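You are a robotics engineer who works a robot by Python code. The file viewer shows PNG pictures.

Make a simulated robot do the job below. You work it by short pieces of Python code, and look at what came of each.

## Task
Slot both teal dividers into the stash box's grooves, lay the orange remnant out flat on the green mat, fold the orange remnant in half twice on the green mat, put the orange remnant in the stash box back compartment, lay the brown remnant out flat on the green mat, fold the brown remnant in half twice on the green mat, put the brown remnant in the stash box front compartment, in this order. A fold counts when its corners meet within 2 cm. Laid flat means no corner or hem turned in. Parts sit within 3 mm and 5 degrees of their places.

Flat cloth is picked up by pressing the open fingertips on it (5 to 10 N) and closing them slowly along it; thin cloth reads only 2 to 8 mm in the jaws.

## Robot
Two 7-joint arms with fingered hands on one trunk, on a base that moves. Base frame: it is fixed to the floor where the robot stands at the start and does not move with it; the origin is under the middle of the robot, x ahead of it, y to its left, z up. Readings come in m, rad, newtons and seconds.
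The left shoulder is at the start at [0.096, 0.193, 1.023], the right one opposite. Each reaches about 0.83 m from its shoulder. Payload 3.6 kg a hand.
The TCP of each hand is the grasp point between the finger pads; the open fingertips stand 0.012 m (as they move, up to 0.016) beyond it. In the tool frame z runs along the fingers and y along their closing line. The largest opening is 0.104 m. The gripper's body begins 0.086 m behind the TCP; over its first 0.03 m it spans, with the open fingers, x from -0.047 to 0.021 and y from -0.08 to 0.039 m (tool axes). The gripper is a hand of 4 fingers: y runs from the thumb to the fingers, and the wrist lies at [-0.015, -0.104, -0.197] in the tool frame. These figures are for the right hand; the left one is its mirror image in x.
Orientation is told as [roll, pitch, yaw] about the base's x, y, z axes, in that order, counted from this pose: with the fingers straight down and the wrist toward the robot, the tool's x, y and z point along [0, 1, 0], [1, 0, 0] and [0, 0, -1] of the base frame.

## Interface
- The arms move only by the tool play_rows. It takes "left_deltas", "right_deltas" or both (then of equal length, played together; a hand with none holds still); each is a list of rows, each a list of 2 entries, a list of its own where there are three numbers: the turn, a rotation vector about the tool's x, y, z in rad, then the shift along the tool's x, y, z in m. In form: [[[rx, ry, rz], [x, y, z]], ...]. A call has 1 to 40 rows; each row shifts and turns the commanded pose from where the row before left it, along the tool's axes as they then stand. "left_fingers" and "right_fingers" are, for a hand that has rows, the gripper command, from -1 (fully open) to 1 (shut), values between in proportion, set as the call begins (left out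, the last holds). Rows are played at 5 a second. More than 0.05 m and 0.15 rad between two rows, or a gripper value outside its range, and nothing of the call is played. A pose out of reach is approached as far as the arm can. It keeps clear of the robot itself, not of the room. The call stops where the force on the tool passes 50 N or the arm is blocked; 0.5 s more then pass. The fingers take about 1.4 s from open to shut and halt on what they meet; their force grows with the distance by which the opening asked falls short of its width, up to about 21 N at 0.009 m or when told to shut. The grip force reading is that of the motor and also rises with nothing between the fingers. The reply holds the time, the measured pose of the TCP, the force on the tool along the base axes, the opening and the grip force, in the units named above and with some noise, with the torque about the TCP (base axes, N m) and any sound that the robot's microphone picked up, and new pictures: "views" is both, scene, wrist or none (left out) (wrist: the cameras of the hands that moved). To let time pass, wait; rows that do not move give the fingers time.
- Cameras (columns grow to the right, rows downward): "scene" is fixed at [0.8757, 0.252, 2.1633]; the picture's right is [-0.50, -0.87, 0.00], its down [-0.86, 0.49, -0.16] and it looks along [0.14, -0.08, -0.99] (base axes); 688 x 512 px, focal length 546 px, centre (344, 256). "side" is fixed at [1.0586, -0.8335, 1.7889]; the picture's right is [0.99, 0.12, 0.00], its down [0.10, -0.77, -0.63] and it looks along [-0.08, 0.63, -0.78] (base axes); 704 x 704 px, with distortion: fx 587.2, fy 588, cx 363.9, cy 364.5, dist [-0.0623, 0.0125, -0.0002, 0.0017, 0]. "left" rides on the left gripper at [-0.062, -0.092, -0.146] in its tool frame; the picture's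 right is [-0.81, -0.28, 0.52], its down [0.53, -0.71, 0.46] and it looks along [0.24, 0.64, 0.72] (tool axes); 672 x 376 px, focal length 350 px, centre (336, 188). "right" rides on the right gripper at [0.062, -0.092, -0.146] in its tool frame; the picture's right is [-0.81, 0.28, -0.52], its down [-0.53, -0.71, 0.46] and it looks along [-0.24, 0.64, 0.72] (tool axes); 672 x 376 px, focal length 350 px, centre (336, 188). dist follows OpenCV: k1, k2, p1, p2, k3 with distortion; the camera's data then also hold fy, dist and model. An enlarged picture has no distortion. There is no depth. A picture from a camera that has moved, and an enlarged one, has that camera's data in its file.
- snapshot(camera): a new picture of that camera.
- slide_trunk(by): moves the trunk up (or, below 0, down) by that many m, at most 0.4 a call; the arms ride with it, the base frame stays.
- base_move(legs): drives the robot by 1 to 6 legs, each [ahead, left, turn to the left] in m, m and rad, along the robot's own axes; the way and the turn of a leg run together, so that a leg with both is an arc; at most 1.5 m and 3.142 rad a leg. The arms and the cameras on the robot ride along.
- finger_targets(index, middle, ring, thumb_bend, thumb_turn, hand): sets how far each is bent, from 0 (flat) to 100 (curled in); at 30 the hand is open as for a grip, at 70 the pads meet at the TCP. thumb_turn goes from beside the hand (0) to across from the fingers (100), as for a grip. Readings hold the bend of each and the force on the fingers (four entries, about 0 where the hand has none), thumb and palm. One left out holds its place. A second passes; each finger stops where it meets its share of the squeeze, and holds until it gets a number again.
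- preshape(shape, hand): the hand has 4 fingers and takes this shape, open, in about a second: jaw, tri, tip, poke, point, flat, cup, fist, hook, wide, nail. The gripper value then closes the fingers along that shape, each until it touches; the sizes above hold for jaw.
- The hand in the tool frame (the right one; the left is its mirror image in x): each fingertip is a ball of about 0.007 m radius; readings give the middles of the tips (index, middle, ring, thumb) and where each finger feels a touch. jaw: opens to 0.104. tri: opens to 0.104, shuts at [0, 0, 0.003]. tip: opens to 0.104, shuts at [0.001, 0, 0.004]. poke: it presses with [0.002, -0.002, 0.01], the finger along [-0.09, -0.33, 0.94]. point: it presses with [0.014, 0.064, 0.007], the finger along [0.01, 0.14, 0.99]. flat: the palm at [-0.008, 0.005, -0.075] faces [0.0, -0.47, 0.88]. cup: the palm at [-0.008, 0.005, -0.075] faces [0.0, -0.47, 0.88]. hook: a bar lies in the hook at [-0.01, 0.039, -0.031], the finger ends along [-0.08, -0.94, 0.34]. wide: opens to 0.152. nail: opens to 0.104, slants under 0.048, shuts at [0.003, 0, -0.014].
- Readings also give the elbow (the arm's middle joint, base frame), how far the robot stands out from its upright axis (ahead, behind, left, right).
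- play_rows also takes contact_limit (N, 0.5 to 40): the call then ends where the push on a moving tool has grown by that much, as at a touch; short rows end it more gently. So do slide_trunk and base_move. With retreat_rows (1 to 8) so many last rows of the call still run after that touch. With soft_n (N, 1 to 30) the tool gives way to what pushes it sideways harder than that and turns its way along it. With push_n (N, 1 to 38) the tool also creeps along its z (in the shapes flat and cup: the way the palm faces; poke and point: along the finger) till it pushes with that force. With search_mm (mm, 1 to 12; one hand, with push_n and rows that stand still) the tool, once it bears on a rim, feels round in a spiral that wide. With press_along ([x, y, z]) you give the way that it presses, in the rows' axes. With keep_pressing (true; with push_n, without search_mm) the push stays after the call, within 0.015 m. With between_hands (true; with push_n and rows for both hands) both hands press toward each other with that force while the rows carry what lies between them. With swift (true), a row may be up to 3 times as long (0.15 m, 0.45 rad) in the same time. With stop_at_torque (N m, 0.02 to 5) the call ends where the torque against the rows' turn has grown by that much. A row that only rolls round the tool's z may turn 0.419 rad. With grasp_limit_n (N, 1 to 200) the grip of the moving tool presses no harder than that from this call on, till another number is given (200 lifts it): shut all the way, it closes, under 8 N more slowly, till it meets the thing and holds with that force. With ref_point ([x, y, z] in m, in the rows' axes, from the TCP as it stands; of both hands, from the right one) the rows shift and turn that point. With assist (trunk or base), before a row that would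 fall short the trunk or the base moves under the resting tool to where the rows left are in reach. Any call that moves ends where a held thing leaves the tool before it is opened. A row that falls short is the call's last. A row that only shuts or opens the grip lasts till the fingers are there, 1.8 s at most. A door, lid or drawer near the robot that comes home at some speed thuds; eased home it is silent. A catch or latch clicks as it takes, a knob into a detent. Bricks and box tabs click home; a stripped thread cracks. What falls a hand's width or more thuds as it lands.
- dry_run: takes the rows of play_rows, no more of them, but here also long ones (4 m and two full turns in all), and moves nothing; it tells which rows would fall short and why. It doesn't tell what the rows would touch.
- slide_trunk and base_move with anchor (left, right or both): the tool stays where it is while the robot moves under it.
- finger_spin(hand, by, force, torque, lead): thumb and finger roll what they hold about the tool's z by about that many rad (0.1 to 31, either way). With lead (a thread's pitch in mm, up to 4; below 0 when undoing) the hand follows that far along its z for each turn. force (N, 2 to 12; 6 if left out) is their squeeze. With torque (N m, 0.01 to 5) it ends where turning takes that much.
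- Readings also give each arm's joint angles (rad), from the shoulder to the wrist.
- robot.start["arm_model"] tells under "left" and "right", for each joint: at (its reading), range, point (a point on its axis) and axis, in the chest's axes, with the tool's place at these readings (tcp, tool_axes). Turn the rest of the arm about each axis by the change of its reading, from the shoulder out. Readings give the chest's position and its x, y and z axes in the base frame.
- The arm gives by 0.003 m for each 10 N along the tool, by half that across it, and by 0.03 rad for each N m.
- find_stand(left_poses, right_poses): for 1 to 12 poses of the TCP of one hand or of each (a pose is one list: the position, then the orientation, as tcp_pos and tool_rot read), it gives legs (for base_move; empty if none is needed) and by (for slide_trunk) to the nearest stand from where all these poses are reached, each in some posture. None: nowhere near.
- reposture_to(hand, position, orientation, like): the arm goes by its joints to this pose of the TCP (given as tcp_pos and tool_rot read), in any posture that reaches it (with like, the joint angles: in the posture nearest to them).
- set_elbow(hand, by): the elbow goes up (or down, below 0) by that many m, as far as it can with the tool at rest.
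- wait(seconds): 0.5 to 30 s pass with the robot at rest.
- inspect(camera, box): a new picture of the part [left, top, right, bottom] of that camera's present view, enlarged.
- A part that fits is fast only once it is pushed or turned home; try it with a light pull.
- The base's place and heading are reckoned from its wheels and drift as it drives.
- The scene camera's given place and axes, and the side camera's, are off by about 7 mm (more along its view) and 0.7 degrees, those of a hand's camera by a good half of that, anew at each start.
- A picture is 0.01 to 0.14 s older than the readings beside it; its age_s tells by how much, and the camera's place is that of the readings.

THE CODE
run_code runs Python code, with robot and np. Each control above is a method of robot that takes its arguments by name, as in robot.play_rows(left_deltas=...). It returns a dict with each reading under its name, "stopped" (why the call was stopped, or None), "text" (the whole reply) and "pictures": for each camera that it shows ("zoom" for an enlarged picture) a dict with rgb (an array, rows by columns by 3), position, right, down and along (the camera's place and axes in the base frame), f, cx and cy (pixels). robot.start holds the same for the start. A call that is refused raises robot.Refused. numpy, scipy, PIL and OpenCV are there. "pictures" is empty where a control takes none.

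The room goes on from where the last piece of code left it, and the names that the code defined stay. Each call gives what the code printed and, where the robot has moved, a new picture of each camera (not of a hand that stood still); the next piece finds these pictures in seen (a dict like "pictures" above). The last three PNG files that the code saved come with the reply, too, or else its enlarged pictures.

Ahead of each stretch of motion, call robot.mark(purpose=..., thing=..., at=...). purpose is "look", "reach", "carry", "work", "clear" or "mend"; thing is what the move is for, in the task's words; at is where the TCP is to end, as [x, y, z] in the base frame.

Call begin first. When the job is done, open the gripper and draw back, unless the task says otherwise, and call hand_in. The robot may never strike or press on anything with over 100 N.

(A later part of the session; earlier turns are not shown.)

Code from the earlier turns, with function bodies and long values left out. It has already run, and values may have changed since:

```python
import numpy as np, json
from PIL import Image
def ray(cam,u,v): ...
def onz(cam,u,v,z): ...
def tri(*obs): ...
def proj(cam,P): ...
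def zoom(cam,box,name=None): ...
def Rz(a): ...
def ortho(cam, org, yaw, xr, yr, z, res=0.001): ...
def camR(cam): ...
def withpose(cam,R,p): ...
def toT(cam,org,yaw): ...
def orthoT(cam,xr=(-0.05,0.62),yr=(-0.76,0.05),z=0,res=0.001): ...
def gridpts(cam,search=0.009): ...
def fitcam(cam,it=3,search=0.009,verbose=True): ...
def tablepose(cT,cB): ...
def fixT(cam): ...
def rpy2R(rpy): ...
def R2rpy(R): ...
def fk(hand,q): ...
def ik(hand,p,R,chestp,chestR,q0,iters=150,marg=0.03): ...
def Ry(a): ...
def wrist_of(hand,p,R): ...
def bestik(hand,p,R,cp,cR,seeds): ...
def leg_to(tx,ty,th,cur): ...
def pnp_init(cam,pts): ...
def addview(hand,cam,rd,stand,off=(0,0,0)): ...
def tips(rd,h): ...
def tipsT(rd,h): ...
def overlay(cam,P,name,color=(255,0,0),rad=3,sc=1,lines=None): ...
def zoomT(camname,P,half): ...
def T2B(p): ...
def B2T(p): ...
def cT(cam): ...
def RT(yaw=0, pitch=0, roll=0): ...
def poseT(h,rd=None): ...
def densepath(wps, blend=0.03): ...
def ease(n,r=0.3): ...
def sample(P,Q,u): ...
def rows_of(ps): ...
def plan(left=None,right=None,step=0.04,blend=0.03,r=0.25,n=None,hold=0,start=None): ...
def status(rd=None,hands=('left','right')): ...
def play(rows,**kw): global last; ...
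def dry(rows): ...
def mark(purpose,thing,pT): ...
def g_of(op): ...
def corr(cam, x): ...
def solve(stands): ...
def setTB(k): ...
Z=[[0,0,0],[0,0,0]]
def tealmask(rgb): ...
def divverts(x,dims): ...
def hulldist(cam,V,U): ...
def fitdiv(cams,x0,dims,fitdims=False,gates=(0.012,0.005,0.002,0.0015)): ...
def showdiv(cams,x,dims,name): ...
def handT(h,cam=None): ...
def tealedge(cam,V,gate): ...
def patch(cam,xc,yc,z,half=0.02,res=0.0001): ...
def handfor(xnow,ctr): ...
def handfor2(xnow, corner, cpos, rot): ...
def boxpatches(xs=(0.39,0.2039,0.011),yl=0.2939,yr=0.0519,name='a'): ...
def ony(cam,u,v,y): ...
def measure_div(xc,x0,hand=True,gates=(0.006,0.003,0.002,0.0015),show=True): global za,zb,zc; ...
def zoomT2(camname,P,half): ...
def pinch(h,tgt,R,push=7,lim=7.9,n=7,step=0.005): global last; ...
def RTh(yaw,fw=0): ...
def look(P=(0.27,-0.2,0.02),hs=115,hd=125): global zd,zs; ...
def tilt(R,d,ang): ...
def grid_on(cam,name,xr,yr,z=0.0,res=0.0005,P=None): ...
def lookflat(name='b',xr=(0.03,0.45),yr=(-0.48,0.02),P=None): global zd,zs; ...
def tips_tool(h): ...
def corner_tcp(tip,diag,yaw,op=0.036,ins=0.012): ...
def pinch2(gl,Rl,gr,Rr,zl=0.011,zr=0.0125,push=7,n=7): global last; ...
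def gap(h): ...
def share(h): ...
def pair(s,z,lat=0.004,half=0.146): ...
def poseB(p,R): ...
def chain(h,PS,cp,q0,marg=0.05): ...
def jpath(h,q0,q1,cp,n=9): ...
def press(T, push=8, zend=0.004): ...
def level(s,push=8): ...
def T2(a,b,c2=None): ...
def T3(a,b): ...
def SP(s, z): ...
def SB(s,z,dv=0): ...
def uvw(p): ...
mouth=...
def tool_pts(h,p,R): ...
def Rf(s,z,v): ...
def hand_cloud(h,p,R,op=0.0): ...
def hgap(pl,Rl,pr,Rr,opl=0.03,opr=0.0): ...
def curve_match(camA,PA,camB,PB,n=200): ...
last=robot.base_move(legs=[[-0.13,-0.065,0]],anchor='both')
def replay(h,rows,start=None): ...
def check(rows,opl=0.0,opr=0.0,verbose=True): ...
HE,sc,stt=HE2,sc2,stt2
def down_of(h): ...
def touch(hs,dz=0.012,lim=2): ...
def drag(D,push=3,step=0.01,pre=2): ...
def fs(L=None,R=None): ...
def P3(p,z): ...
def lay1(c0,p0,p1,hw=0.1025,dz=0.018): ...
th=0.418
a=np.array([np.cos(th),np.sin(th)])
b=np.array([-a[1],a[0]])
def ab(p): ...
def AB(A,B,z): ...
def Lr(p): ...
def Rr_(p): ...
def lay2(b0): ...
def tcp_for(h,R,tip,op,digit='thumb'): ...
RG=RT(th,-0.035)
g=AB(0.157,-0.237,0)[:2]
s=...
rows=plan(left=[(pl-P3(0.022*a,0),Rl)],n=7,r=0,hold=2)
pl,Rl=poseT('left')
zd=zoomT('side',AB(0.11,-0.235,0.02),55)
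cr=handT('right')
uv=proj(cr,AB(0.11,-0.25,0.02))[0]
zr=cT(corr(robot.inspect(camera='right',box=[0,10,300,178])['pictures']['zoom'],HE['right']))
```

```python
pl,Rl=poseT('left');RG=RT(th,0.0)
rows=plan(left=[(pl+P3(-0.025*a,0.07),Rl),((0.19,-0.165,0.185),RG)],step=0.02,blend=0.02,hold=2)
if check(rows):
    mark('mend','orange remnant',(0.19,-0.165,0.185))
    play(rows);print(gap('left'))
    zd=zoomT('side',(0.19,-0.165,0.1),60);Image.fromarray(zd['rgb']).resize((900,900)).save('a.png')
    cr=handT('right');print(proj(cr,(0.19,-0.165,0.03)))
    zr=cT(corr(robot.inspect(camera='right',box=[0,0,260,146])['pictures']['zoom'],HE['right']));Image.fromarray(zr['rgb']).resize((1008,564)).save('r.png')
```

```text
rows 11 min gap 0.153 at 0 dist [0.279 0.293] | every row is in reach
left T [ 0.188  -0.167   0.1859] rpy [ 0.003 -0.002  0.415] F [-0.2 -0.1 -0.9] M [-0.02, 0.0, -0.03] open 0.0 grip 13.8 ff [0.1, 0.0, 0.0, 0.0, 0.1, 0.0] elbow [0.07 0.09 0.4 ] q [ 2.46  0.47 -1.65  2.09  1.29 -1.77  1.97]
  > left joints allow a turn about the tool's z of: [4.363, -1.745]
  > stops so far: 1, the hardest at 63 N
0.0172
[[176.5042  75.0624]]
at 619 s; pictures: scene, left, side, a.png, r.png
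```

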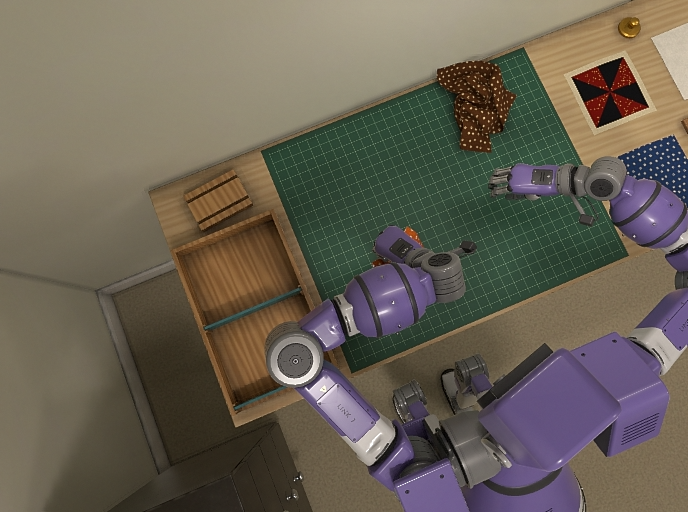

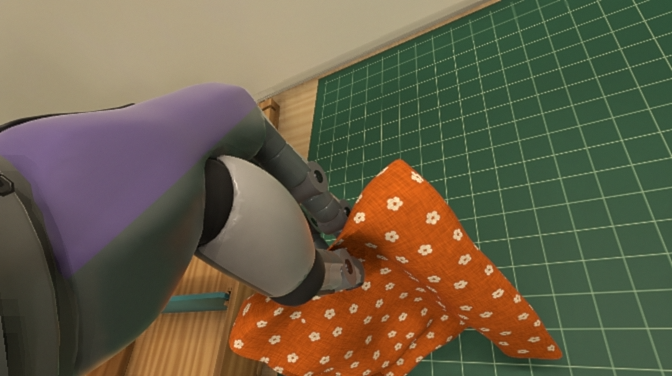

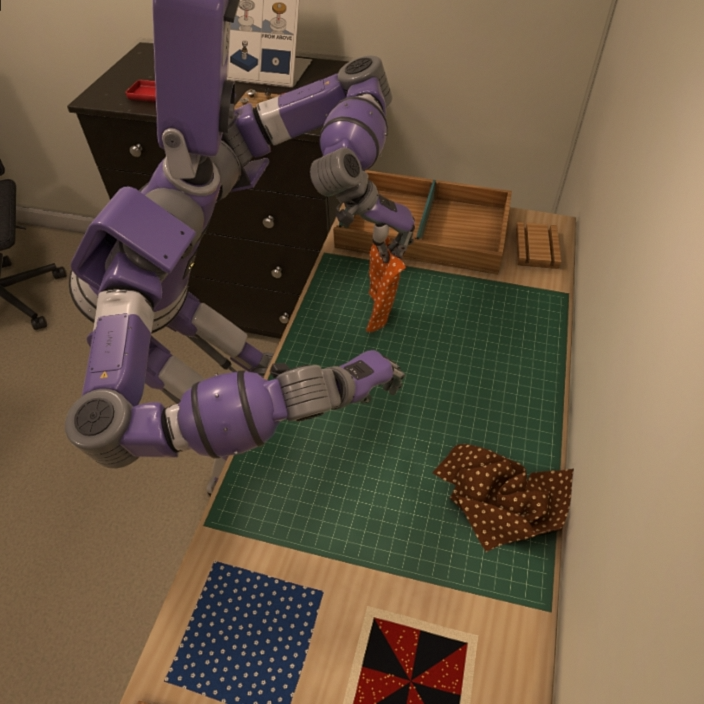

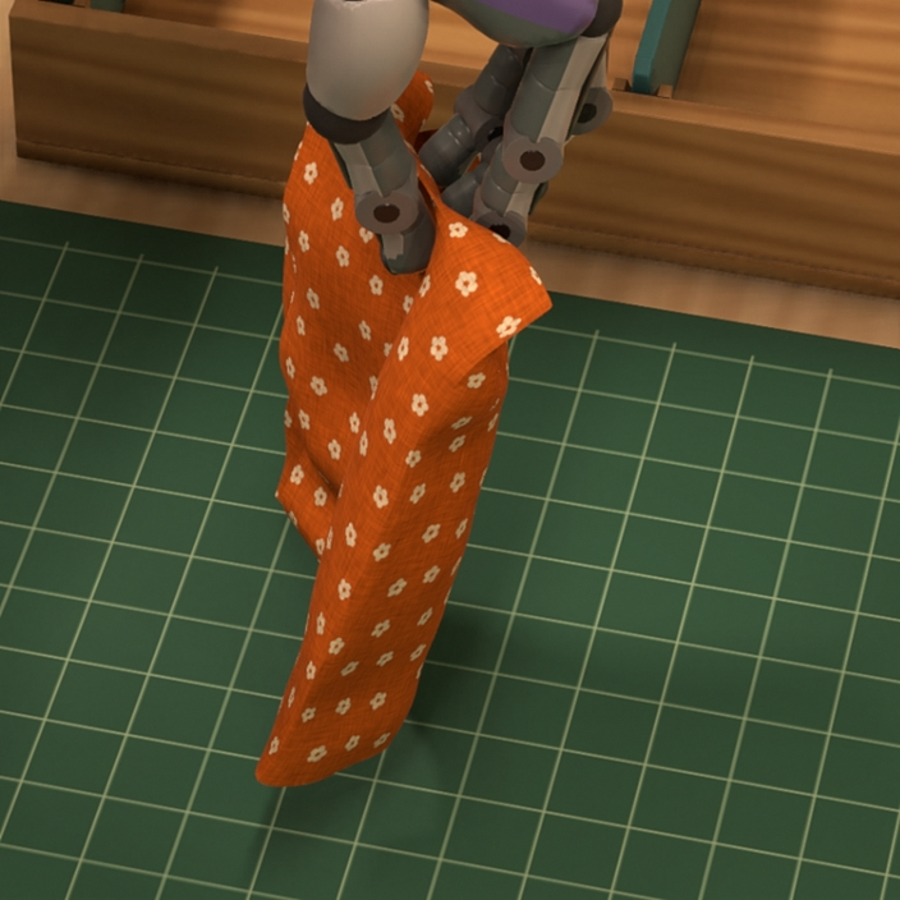

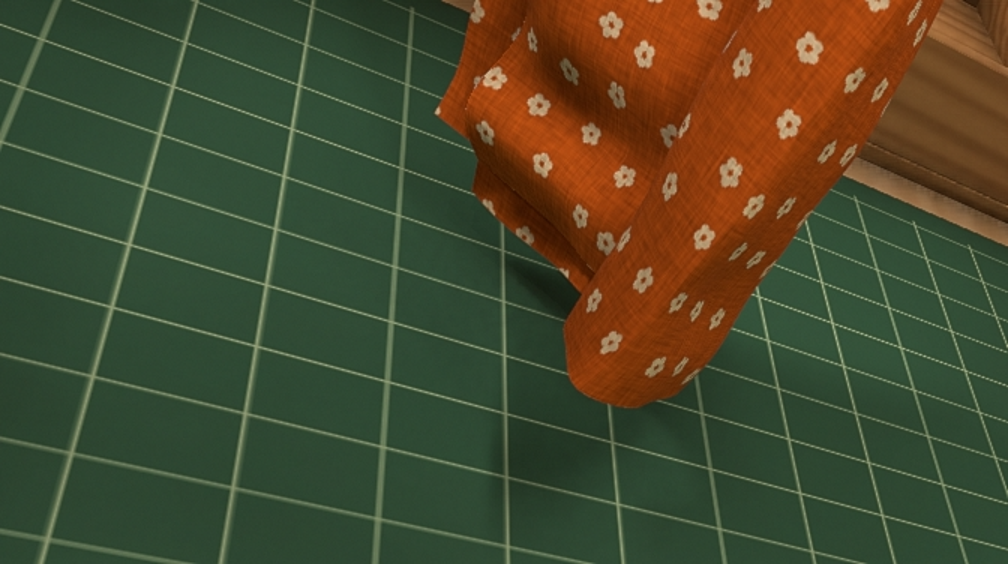

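```python
zr=cT(corr(robot.inspect(camera='right',box=[80,0,220,110])['pictures']['zoom'],HE['right']));Image.fromarray(zr['rgb']).resize((1344,752)).save('r.png')
zd=zoomT('side',(0.16,-0.13,0.035),28);Image.fromarray(zd['rgb']).resize((900,900)).save('a.png')
zs=zoomT('scene',(0.18,-0.15,0.08),55);Image.fromarray(zs['rgb']).resize((1032,768)).save('s.png')
```

```text
at 619 s; pictures: r.png, a.png, s.png
```

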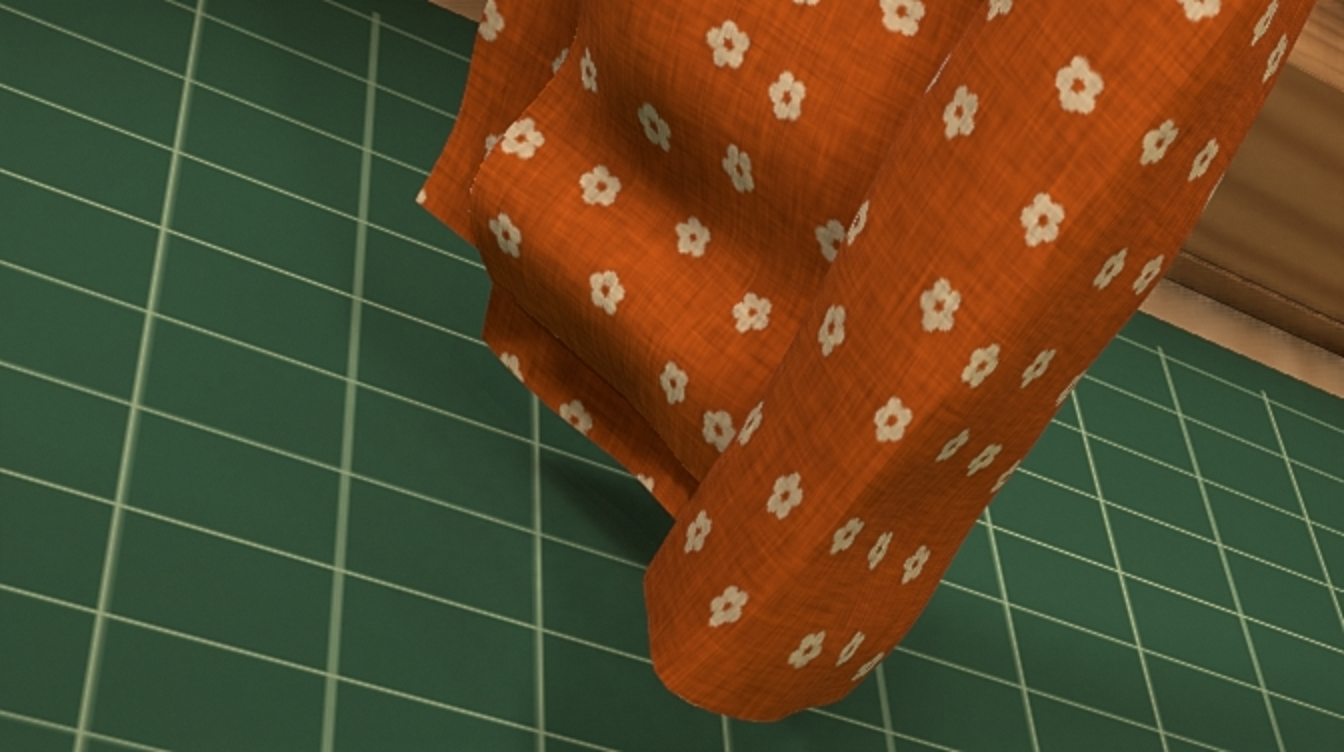

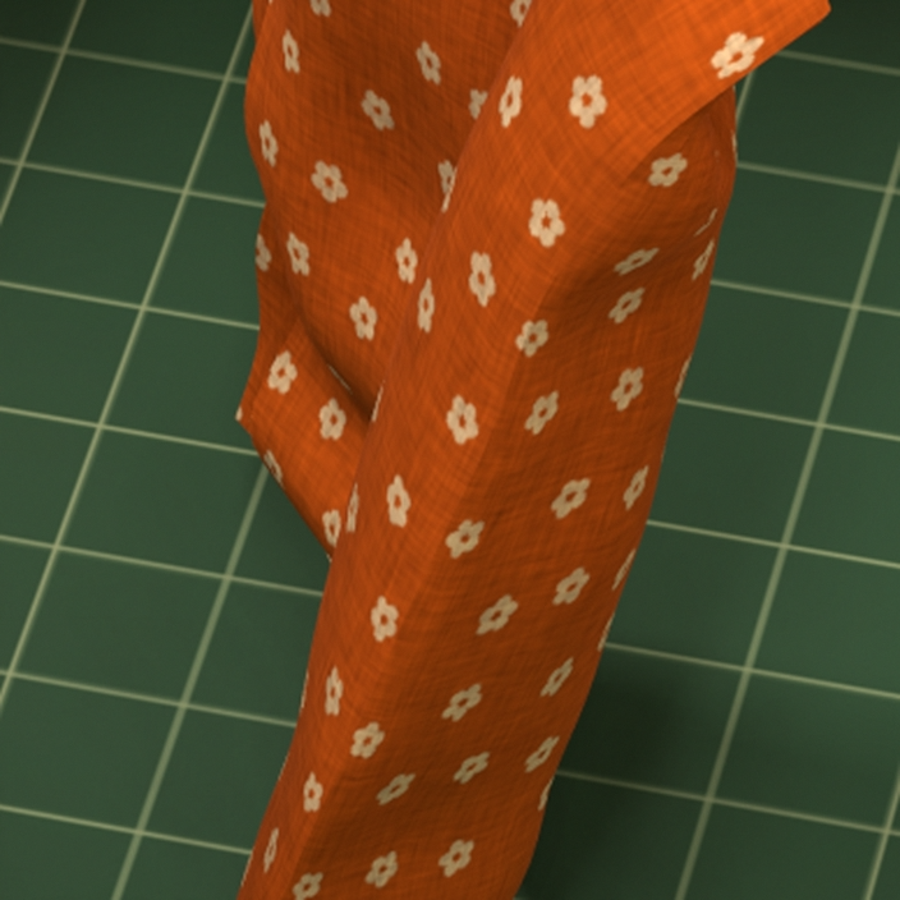

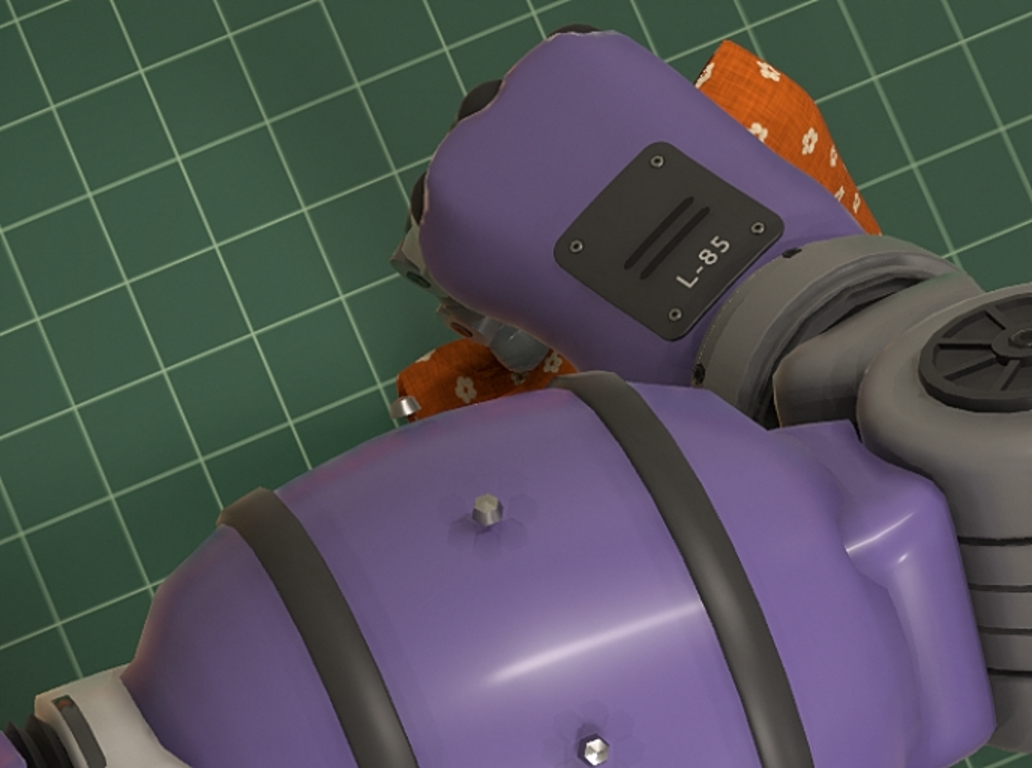

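```python
p0=poseT('left')[0];q=p0[:2]
W=[(P3(q+0.01*a,0.155),RT(th,-0.1)),(P3(q+0.05*a,0.128),RT(th,-0.2)),(P3(q+0.15*a,0.04),RT(th,-0.35)),(P3(q+0.185*a,0.022),RT(th,-0.35))]
rows=plan(left=W,step=0.018,blend=0.015)
if check(rows):
    mark('mend','orange remnant',W[-1][0])
    play(rows);print(gap('left'))
    zd=zoomT('side',P3(q+0.12*a,0.01),65);Image.fromarray(zd['rgb']).resize((1000,1000)).save('a.png')
    zs=zoomT('scene',P3(q+0.1*a,0.01),60);Image.fromarray(zs['rgb']).resize((1032,768)).save('s.png')
    cr=handT('right');uv=proj(cr,P3(q+0.08*a,0.01))[0];print(uv)
    zr=cT(corr(robot.inspect(camera='right',box=[int(uv[0]-90),int(uv[1]-50),int(uv[0]+90),int(uv[1]+50)])['pictures']['zoom'],HE['right']));Image.fromarray(zr['rgb']).resize((1008,564)).save('r.png')
```

```text
rows 18 min gap 0.184 at 4 dist [0.29  0.398] | every row is in reach
left T [ 0.3593 -0.0898  0.0202] rpy [-0.006  0.347  0.42 ] F [ 0.1 -0.1  0.9] M [0.04, -0.02, -0.01] open 0.0 grip 14.0 ff [0.0, 0.0, 0.0, 0.0, 0.0, 0.0] elbow [0.09 0.07 0.28] q [ 2.09  0.41 -1.71  1.12  1.33 -1.3   1.19]
  > left joints allow a turn about the tool's z of: [1.396, -0.698]
  > stops so far: 1, the hardest at 63 N
0.0153
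[226.9965  94.6145]
at 623 s; pictures: scene, left, side, a.png, s.png, r.png
```

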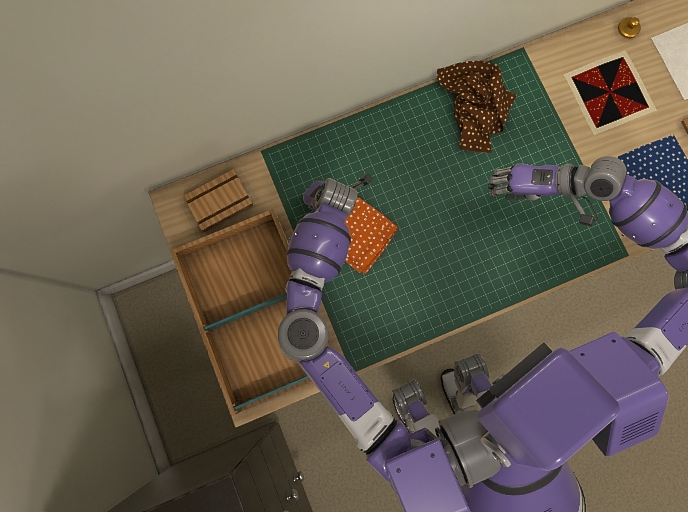

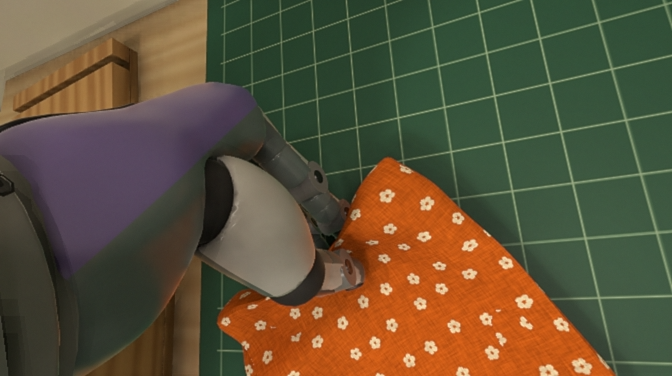

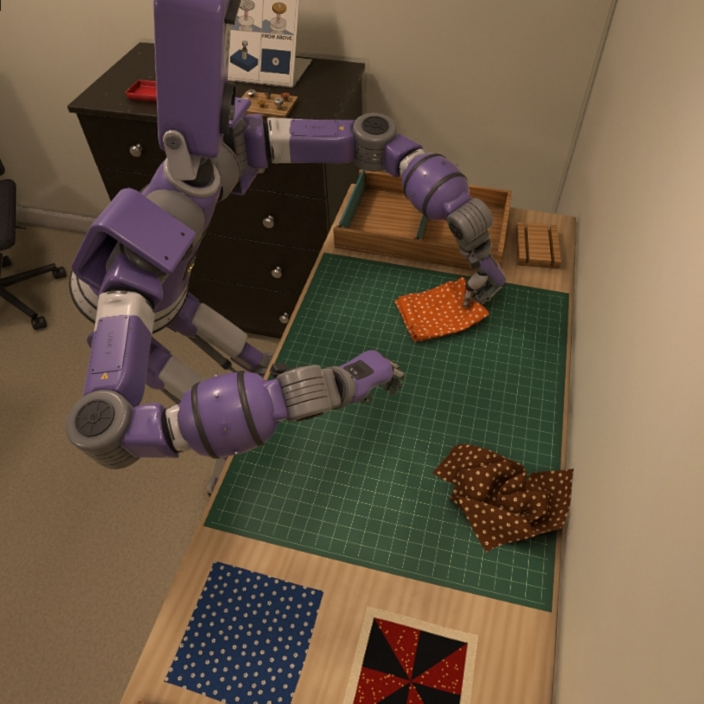

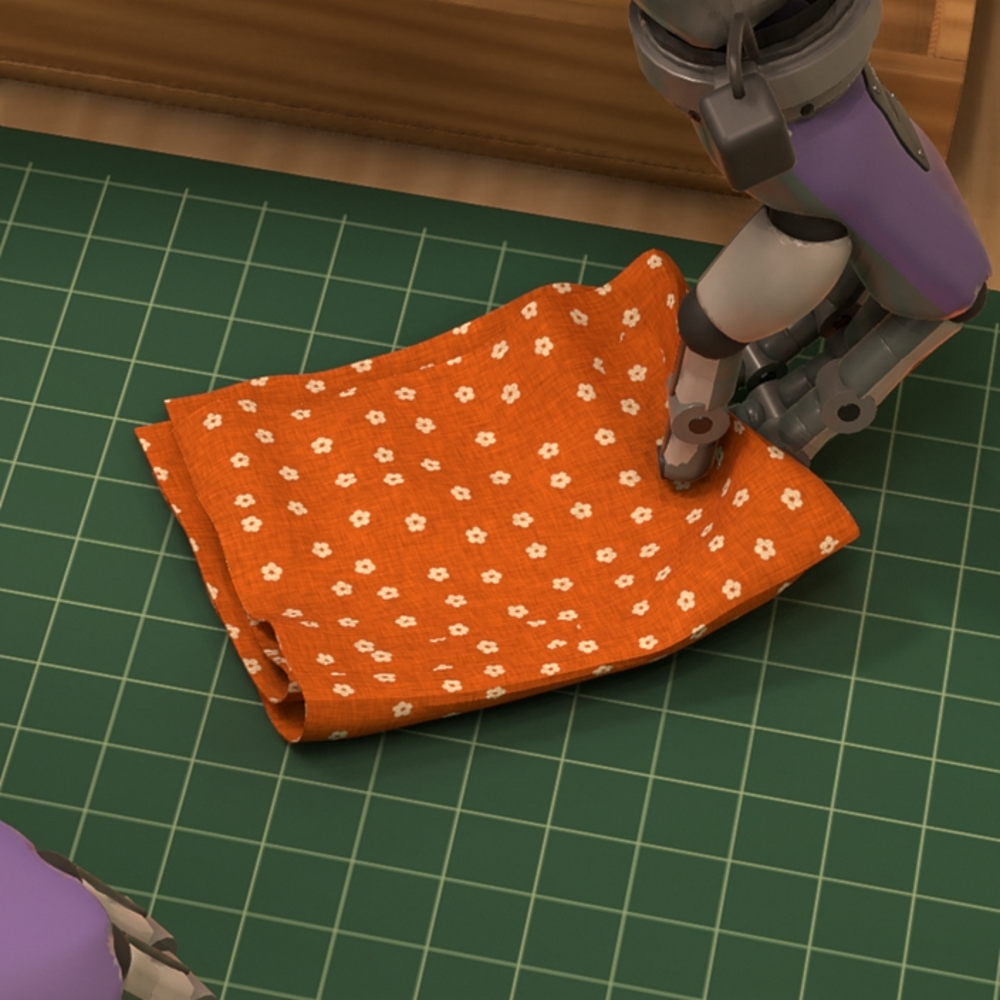

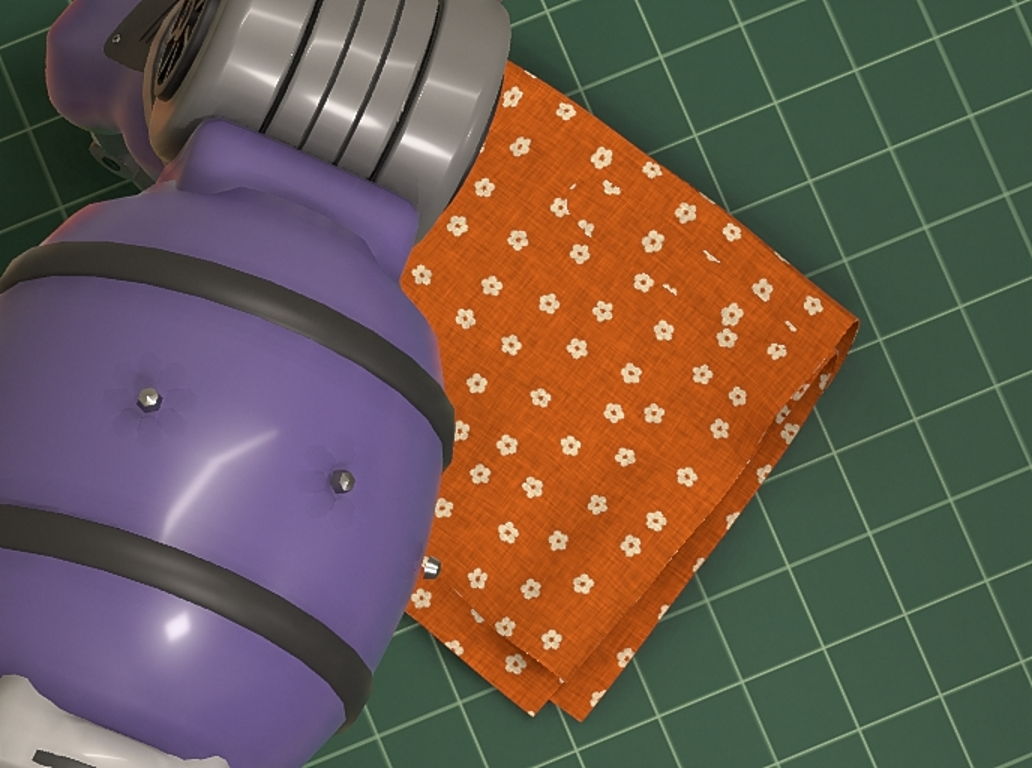

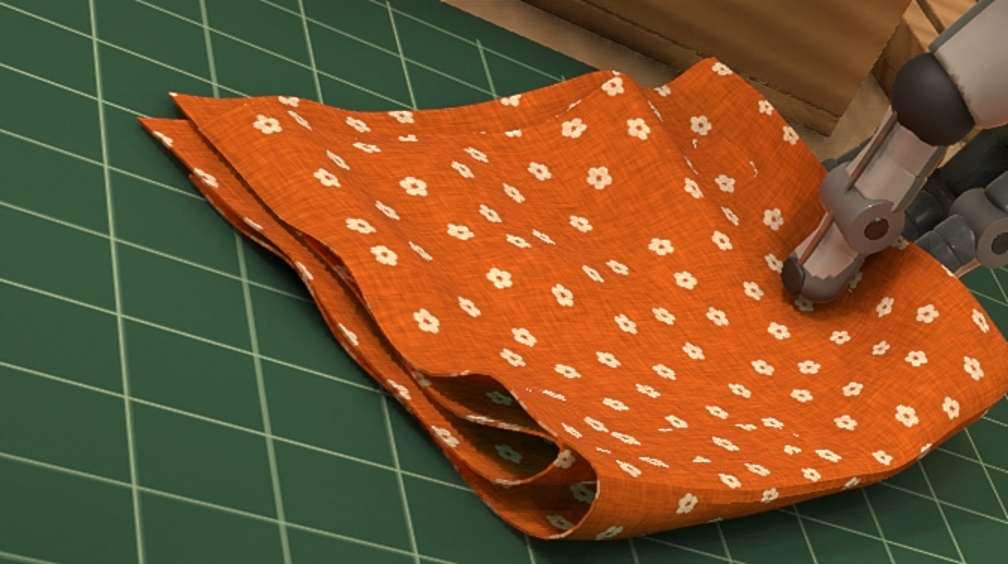

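```python
k=2/3
C={'IL':tri((zr,169*k,94*k),(zs,533*k,716*k))[0],'IR':tri((zr,138*k,117*k),(zs,583*k,722*k))[0],'OL':onz(zs,563*k,682*k,0.008)}
for n,p in C.items(): print(n,ab(p))
print([ab(onz(zr,189*k,176*k,z)) for z in (0.001,0.004,0.007)])
uv=proj(handT('right'),C['IR']+P3(-0.01*b,0))[0]
zr2=cT(corr(robot.inspect(camera='right',box=[int(uv[0]-28),int(uv[1]-16),int(uv[0]+28),int(uv[1]+16)])['pictures']['zoom'],HE['right']));Image.fromarray(zr2['rgb']).resize((1008,564)).save('r.png')
z2=zoomT('side',C['IR']+P3(-0.01*b,0),18);Image.fromarray(z2['rgb']).save('a.png')
```

```text
IL [ 0.137 -0.163  0.004]
IR [ 0.126 -0.172  0.003]
OL [ 0.137 -0.176  0.008]
[array([ 0.13 , -0.188,  0.001]), array([ 0.127, -0.193,  0.004]), array([ 0.123, -0.197,  0.007])]
at 623 s; pictures: r.png, a.png
```

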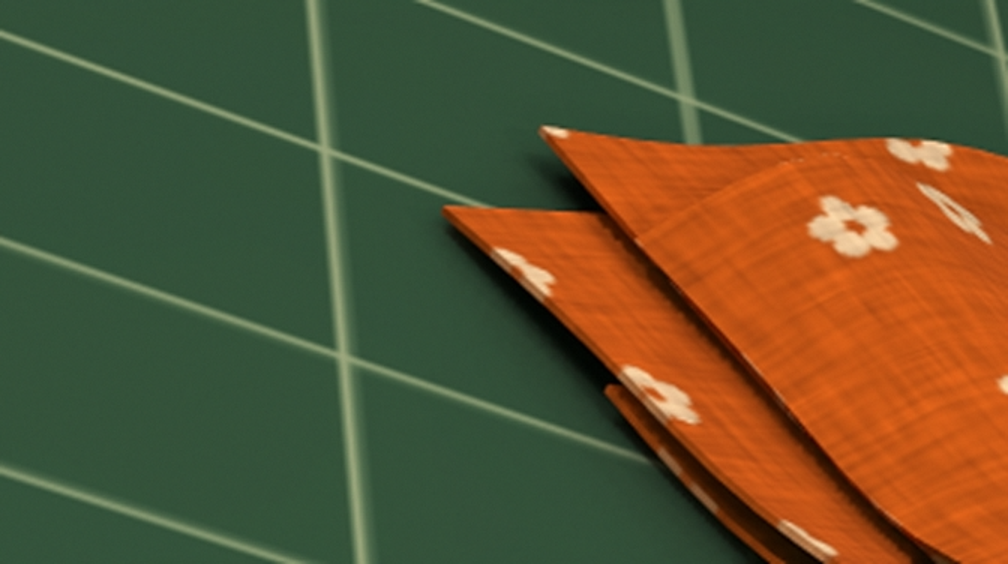

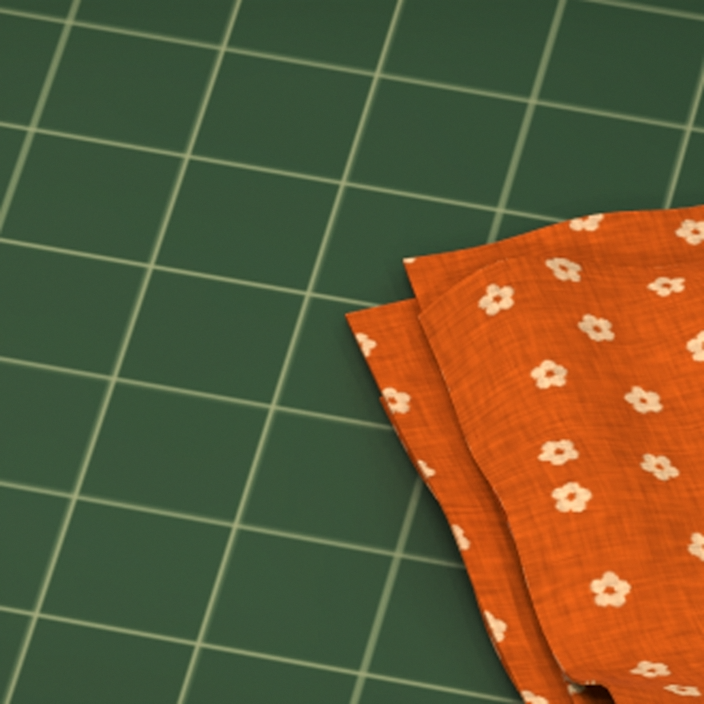

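```python
p0=poseT('left')[0];q=p0[:2]
W=[(P3(q-0.05*a,0.09),RT(th,-0.2)),((0.29,-0.14,0.185),RT(0.2,0.05)),((0.35,-0.17,0.185),RT(0,0.3))]
W2=[((0.335,-0.17,0.15),RT(0,0.3)),((0.29,-0.17,0.128),RT(0,0.3)),((0.195,-0.17,0.04),RT(0,0.35)),((0.165,-0.17,0.022),RT(0,0.35))]
if check(plan(left=W+W2,step=0.03,blend=0.015)):
    mark('mend','orange remnant',W2[-1][0])
    play(plan(left=W+W2[:2],step=0.022,blend=0.015));print(gap('left'))
    zd=zoomT('side',(0.31,-0.17,0.06),60);Image.fromarray(zd['rgb']).resize((900,900)).save('a.png')
    cr=handT('right');uv=proj(cr,(0.31,-0.17,0.04))[0];print(uv)
    zr=cT(corr(robot.inspect(camera='right',box=[int(uv[0]-110),max(0,int(uv[1]-62)),int(uv[0]+110),max(0,int(uv[1]-62))+124])['pictures']['zoom'],HE['right']));Image.fromarray(zr['rgb']).resize((1008,564)).save('r.png')
```

```text
rows 23 min gap 0.177 at 14 dist [0.284 0.397] | every row is in reach
left T [ 0.2893 -0.1701  0.1275] rpy [-0.    -0.297  0.001] F [ 0.1  0.1 -0.1] M [-0.03, 0.0, -0.02] open 0.0 grip 13.8 ff [0.0, 0.0, 0.0, 0.0, 0.0, 0.1] elbow [0.07 0.12 0.34] q [ 2.28  0.56 -1.8   2.03  0.67 -1.36  1.65]
  > left joints allow a turn about the tool's z of: [1.047, -1.745]
  > stops so far: 1, the hardest at 63 N
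0.0166
[277.8406 105.1604]
at 628 s; pictures: scene, left, side, a.png, r.png
```

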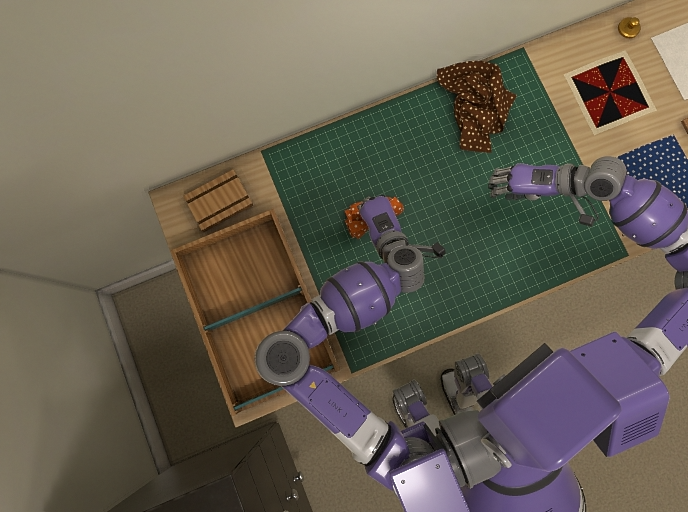

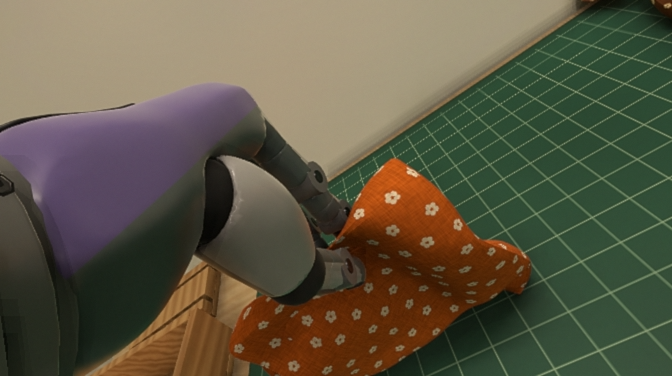

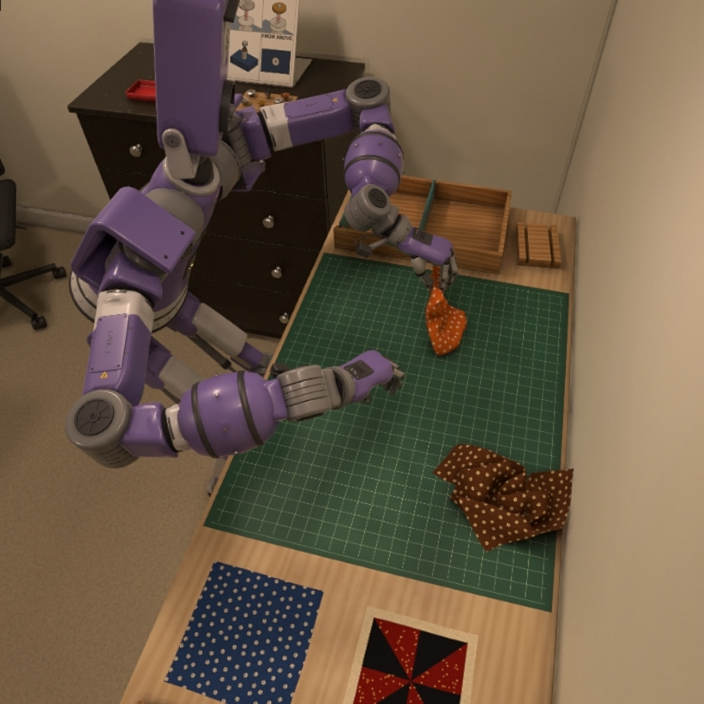

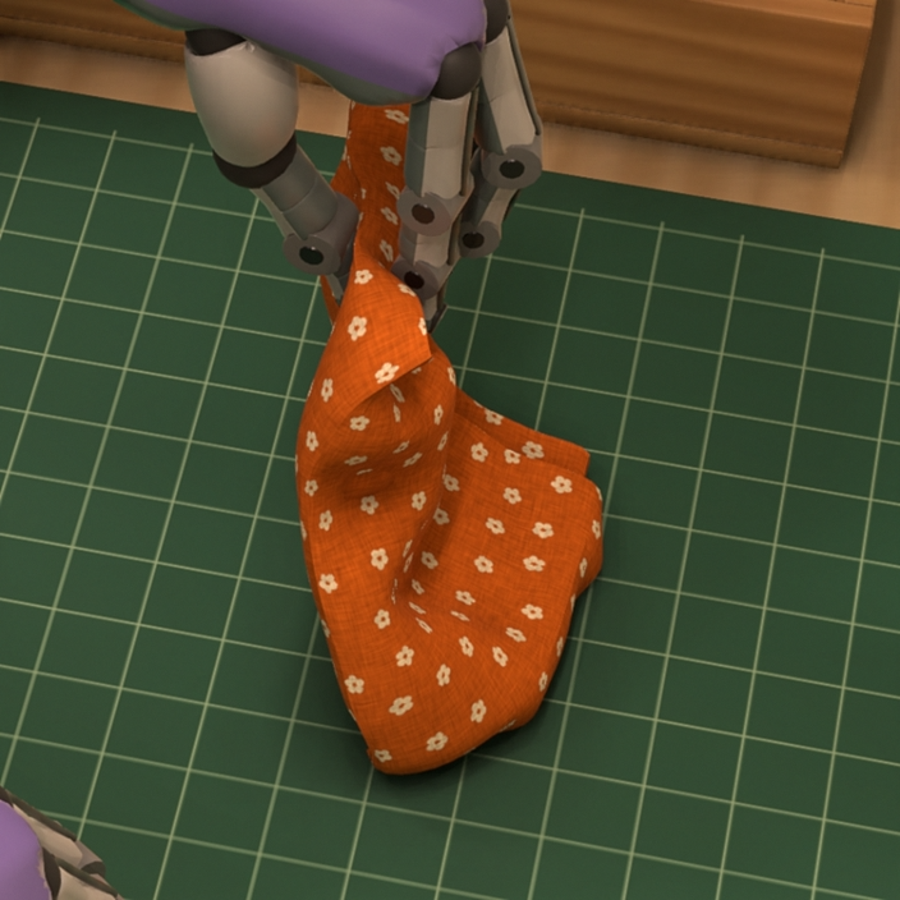

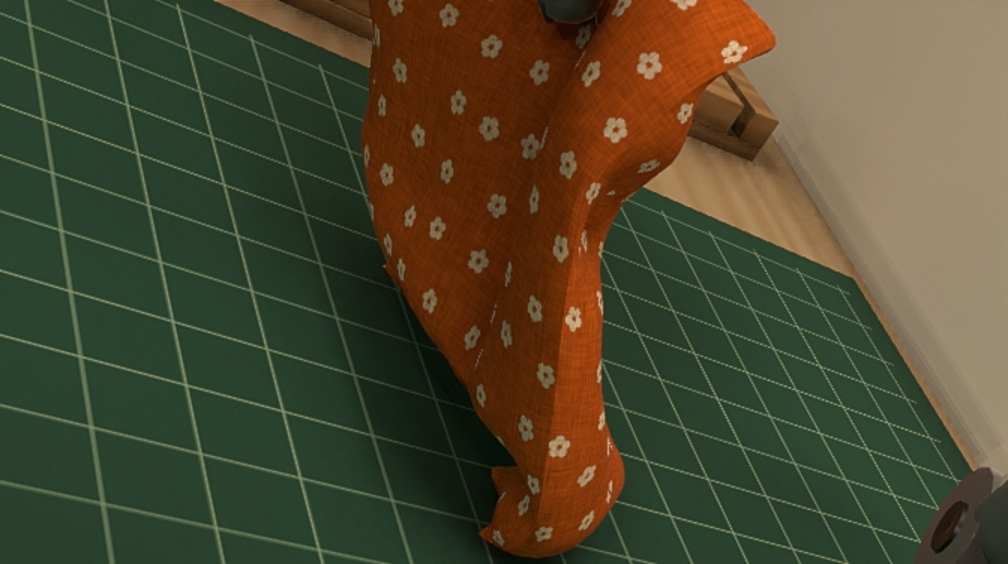

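```python
import inspect as _ins
status()
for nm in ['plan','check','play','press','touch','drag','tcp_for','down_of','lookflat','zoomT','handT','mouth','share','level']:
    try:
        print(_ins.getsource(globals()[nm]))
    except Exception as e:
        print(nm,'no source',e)
from PIL import Image
s=robot.snapshot(camera='right')['pictures']['right']
Image.fromarray(s['rgb']).resize((1344,752),Image.LANCZOS).save('r.png')
z=zoomT('side',np.array([0.30,-0.17,0.05]),90)
print(type(z))
```

```text
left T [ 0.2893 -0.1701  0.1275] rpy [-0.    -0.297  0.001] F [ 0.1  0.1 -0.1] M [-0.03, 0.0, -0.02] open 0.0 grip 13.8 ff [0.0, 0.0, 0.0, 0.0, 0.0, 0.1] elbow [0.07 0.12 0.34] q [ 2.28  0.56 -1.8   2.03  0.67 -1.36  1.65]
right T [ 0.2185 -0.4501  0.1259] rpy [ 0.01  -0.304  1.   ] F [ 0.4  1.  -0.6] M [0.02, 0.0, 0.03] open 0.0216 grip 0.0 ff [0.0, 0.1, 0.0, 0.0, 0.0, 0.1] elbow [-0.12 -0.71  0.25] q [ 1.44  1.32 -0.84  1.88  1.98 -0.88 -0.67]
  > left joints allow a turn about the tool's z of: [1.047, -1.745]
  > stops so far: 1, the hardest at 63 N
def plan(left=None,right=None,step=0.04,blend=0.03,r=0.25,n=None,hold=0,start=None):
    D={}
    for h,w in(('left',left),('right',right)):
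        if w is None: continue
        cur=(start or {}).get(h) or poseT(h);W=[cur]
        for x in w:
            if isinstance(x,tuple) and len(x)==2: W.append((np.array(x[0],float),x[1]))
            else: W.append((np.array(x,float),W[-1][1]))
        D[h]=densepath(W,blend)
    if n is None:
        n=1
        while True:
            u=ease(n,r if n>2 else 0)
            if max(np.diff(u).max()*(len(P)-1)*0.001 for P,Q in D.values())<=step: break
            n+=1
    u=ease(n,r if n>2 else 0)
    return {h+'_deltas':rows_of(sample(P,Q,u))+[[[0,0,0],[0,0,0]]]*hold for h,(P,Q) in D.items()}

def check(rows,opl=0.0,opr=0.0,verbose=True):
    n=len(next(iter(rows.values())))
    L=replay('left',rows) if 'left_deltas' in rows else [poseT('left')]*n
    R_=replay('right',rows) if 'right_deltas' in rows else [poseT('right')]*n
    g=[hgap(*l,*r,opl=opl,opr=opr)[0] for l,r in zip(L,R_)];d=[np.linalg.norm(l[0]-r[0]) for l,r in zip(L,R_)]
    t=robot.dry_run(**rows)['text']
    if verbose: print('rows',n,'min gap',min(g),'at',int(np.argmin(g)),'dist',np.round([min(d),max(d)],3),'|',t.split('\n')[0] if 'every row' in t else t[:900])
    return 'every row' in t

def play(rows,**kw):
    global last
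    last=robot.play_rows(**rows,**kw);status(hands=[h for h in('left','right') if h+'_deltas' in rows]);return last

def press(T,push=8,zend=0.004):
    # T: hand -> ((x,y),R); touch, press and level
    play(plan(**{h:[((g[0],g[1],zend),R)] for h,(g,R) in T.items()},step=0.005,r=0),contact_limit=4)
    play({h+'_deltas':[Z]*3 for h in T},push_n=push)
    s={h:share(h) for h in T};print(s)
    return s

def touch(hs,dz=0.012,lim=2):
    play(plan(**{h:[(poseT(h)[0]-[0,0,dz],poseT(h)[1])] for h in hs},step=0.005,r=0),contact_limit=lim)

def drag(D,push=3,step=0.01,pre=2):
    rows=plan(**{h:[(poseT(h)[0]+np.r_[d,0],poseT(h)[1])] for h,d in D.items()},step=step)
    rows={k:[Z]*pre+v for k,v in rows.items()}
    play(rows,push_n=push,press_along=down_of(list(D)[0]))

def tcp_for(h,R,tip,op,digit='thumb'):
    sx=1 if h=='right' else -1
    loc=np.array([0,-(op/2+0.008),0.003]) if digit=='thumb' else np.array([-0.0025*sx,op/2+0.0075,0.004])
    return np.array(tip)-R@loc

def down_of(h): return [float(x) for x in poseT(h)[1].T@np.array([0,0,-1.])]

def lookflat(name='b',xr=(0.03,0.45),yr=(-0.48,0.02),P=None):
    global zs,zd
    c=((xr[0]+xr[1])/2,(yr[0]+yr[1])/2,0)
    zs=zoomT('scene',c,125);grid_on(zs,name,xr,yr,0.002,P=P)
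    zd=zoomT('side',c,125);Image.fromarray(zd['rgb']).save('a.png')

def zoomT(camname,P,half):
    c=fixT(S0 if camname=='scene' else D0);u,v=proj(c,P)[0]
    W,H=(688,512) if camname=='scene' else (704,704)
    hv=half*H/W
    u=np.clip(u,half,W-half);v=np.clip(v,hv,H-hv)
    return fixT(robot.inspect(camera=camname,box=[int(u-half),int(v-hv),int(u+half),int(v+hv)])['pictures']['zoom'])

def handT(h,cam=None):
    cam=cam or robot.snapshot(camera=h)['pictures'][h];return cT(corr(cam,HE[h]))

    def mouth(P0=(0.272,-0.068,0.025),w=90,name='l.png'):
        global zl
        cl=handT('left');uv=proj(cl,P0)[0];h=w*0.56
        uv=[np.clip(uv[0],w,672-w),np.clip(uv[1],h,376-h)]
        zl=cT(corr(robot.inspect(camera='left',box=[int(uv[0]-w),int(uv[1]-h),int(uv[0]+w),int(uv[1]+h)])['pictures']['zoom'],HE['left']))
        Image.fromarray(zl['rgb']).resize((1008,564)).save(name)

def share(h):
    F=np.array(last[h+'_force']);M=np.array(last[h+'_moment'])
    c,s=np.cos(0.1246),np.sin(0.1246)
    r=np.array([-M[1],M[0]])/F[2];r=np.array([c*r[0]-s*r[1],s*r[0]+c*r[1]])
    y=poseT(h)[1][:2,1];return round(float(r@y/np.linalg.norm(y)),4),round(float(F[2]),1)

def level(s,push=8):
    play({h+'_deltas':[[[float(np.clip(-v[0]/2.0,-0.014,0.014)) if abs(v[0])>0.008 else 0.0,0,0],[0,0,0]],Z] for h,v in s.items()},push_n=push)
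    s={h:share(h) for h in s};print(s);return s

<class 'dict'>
at 628 s; pictures: r.png
```

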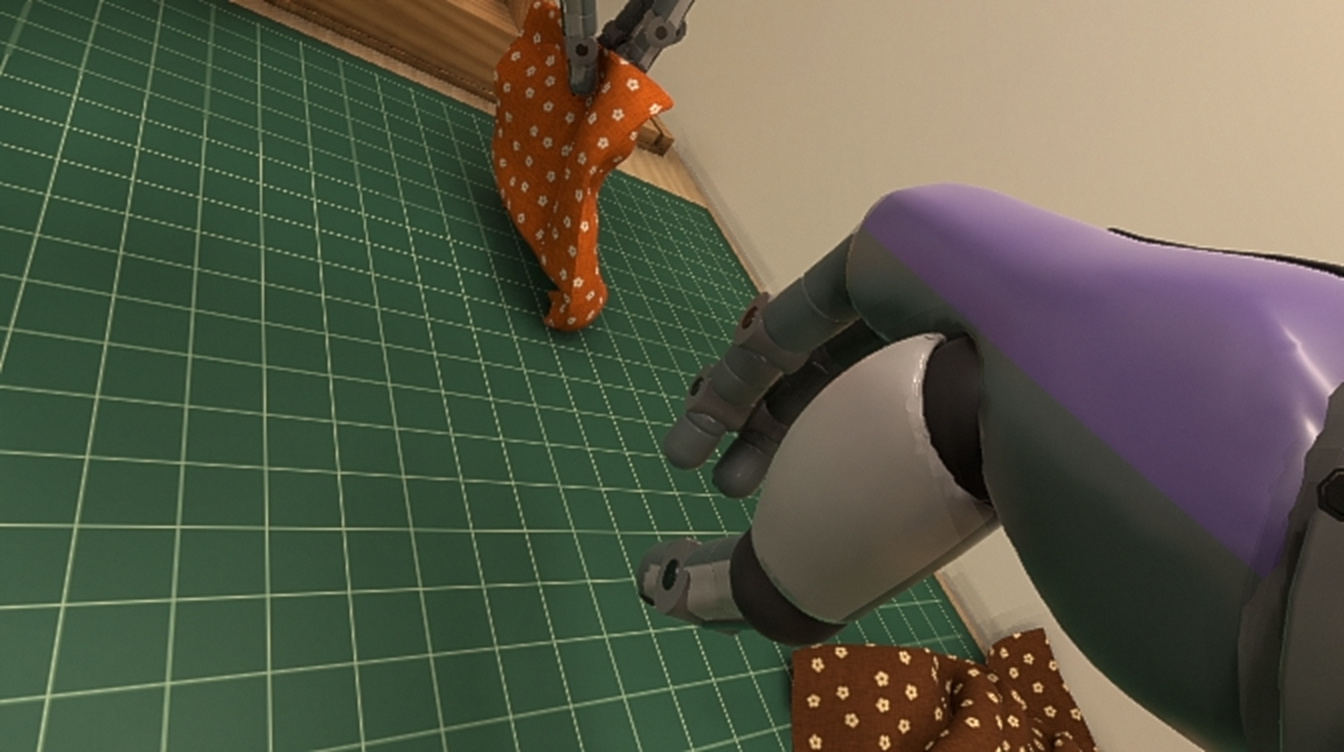

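```python
zr=cT(corr(robot.inspect(camera='right',box=[200,0,440,180])['pictures']['zoom'],HE['right']))
Image.fromarray(zr['rgb']).save('r.png');print(zr['rgb'].shape)
z=zoomT('side',np.array([0.30,-0.17,0.05]),80);Image.fromarray(z['rgb']).save('a.png')
s=robot.snapshot(camera='left')['pictures']['left']
Image.fromarray(s['rgb']).resize((1344,752),Image.LANCZOS).save('l.png')
print(W2)
```

```text
(376, 672, 3)
[((0.335, -0.17, 0.15), array([[ 0.    ,  0.9553,  0.2955],
       [ 1.    ,  0.    ,  0.    ],
       [ 0.    ,  0.2955, -0.9553]])), ((0.29, -0.17, 0.128), array([[ 0.    ,  0.9553,  0.2955],
       [ 1.    ,  0.    ,  0.    ],
       [ 0.    ,  0.2955, -0.9553]])), ((0.195, -0.17, 0.04), array([[ 0.    ,  0.9394,  0.3429],
       [ 1.    ,  0.    ,  0.    ],
       [ 0.    ,  0.3429, -0.9394]])), ((0.165, -0.17, 0.022), array([[ 0.    ,  0.9394,  0.3429],
       [ 1.    ,  0.    ,  0.    ],
       [ 0.    ,  0.3429, -0.9394]]))]
at 628 s; pictures: r.png, a.png, l.png
```

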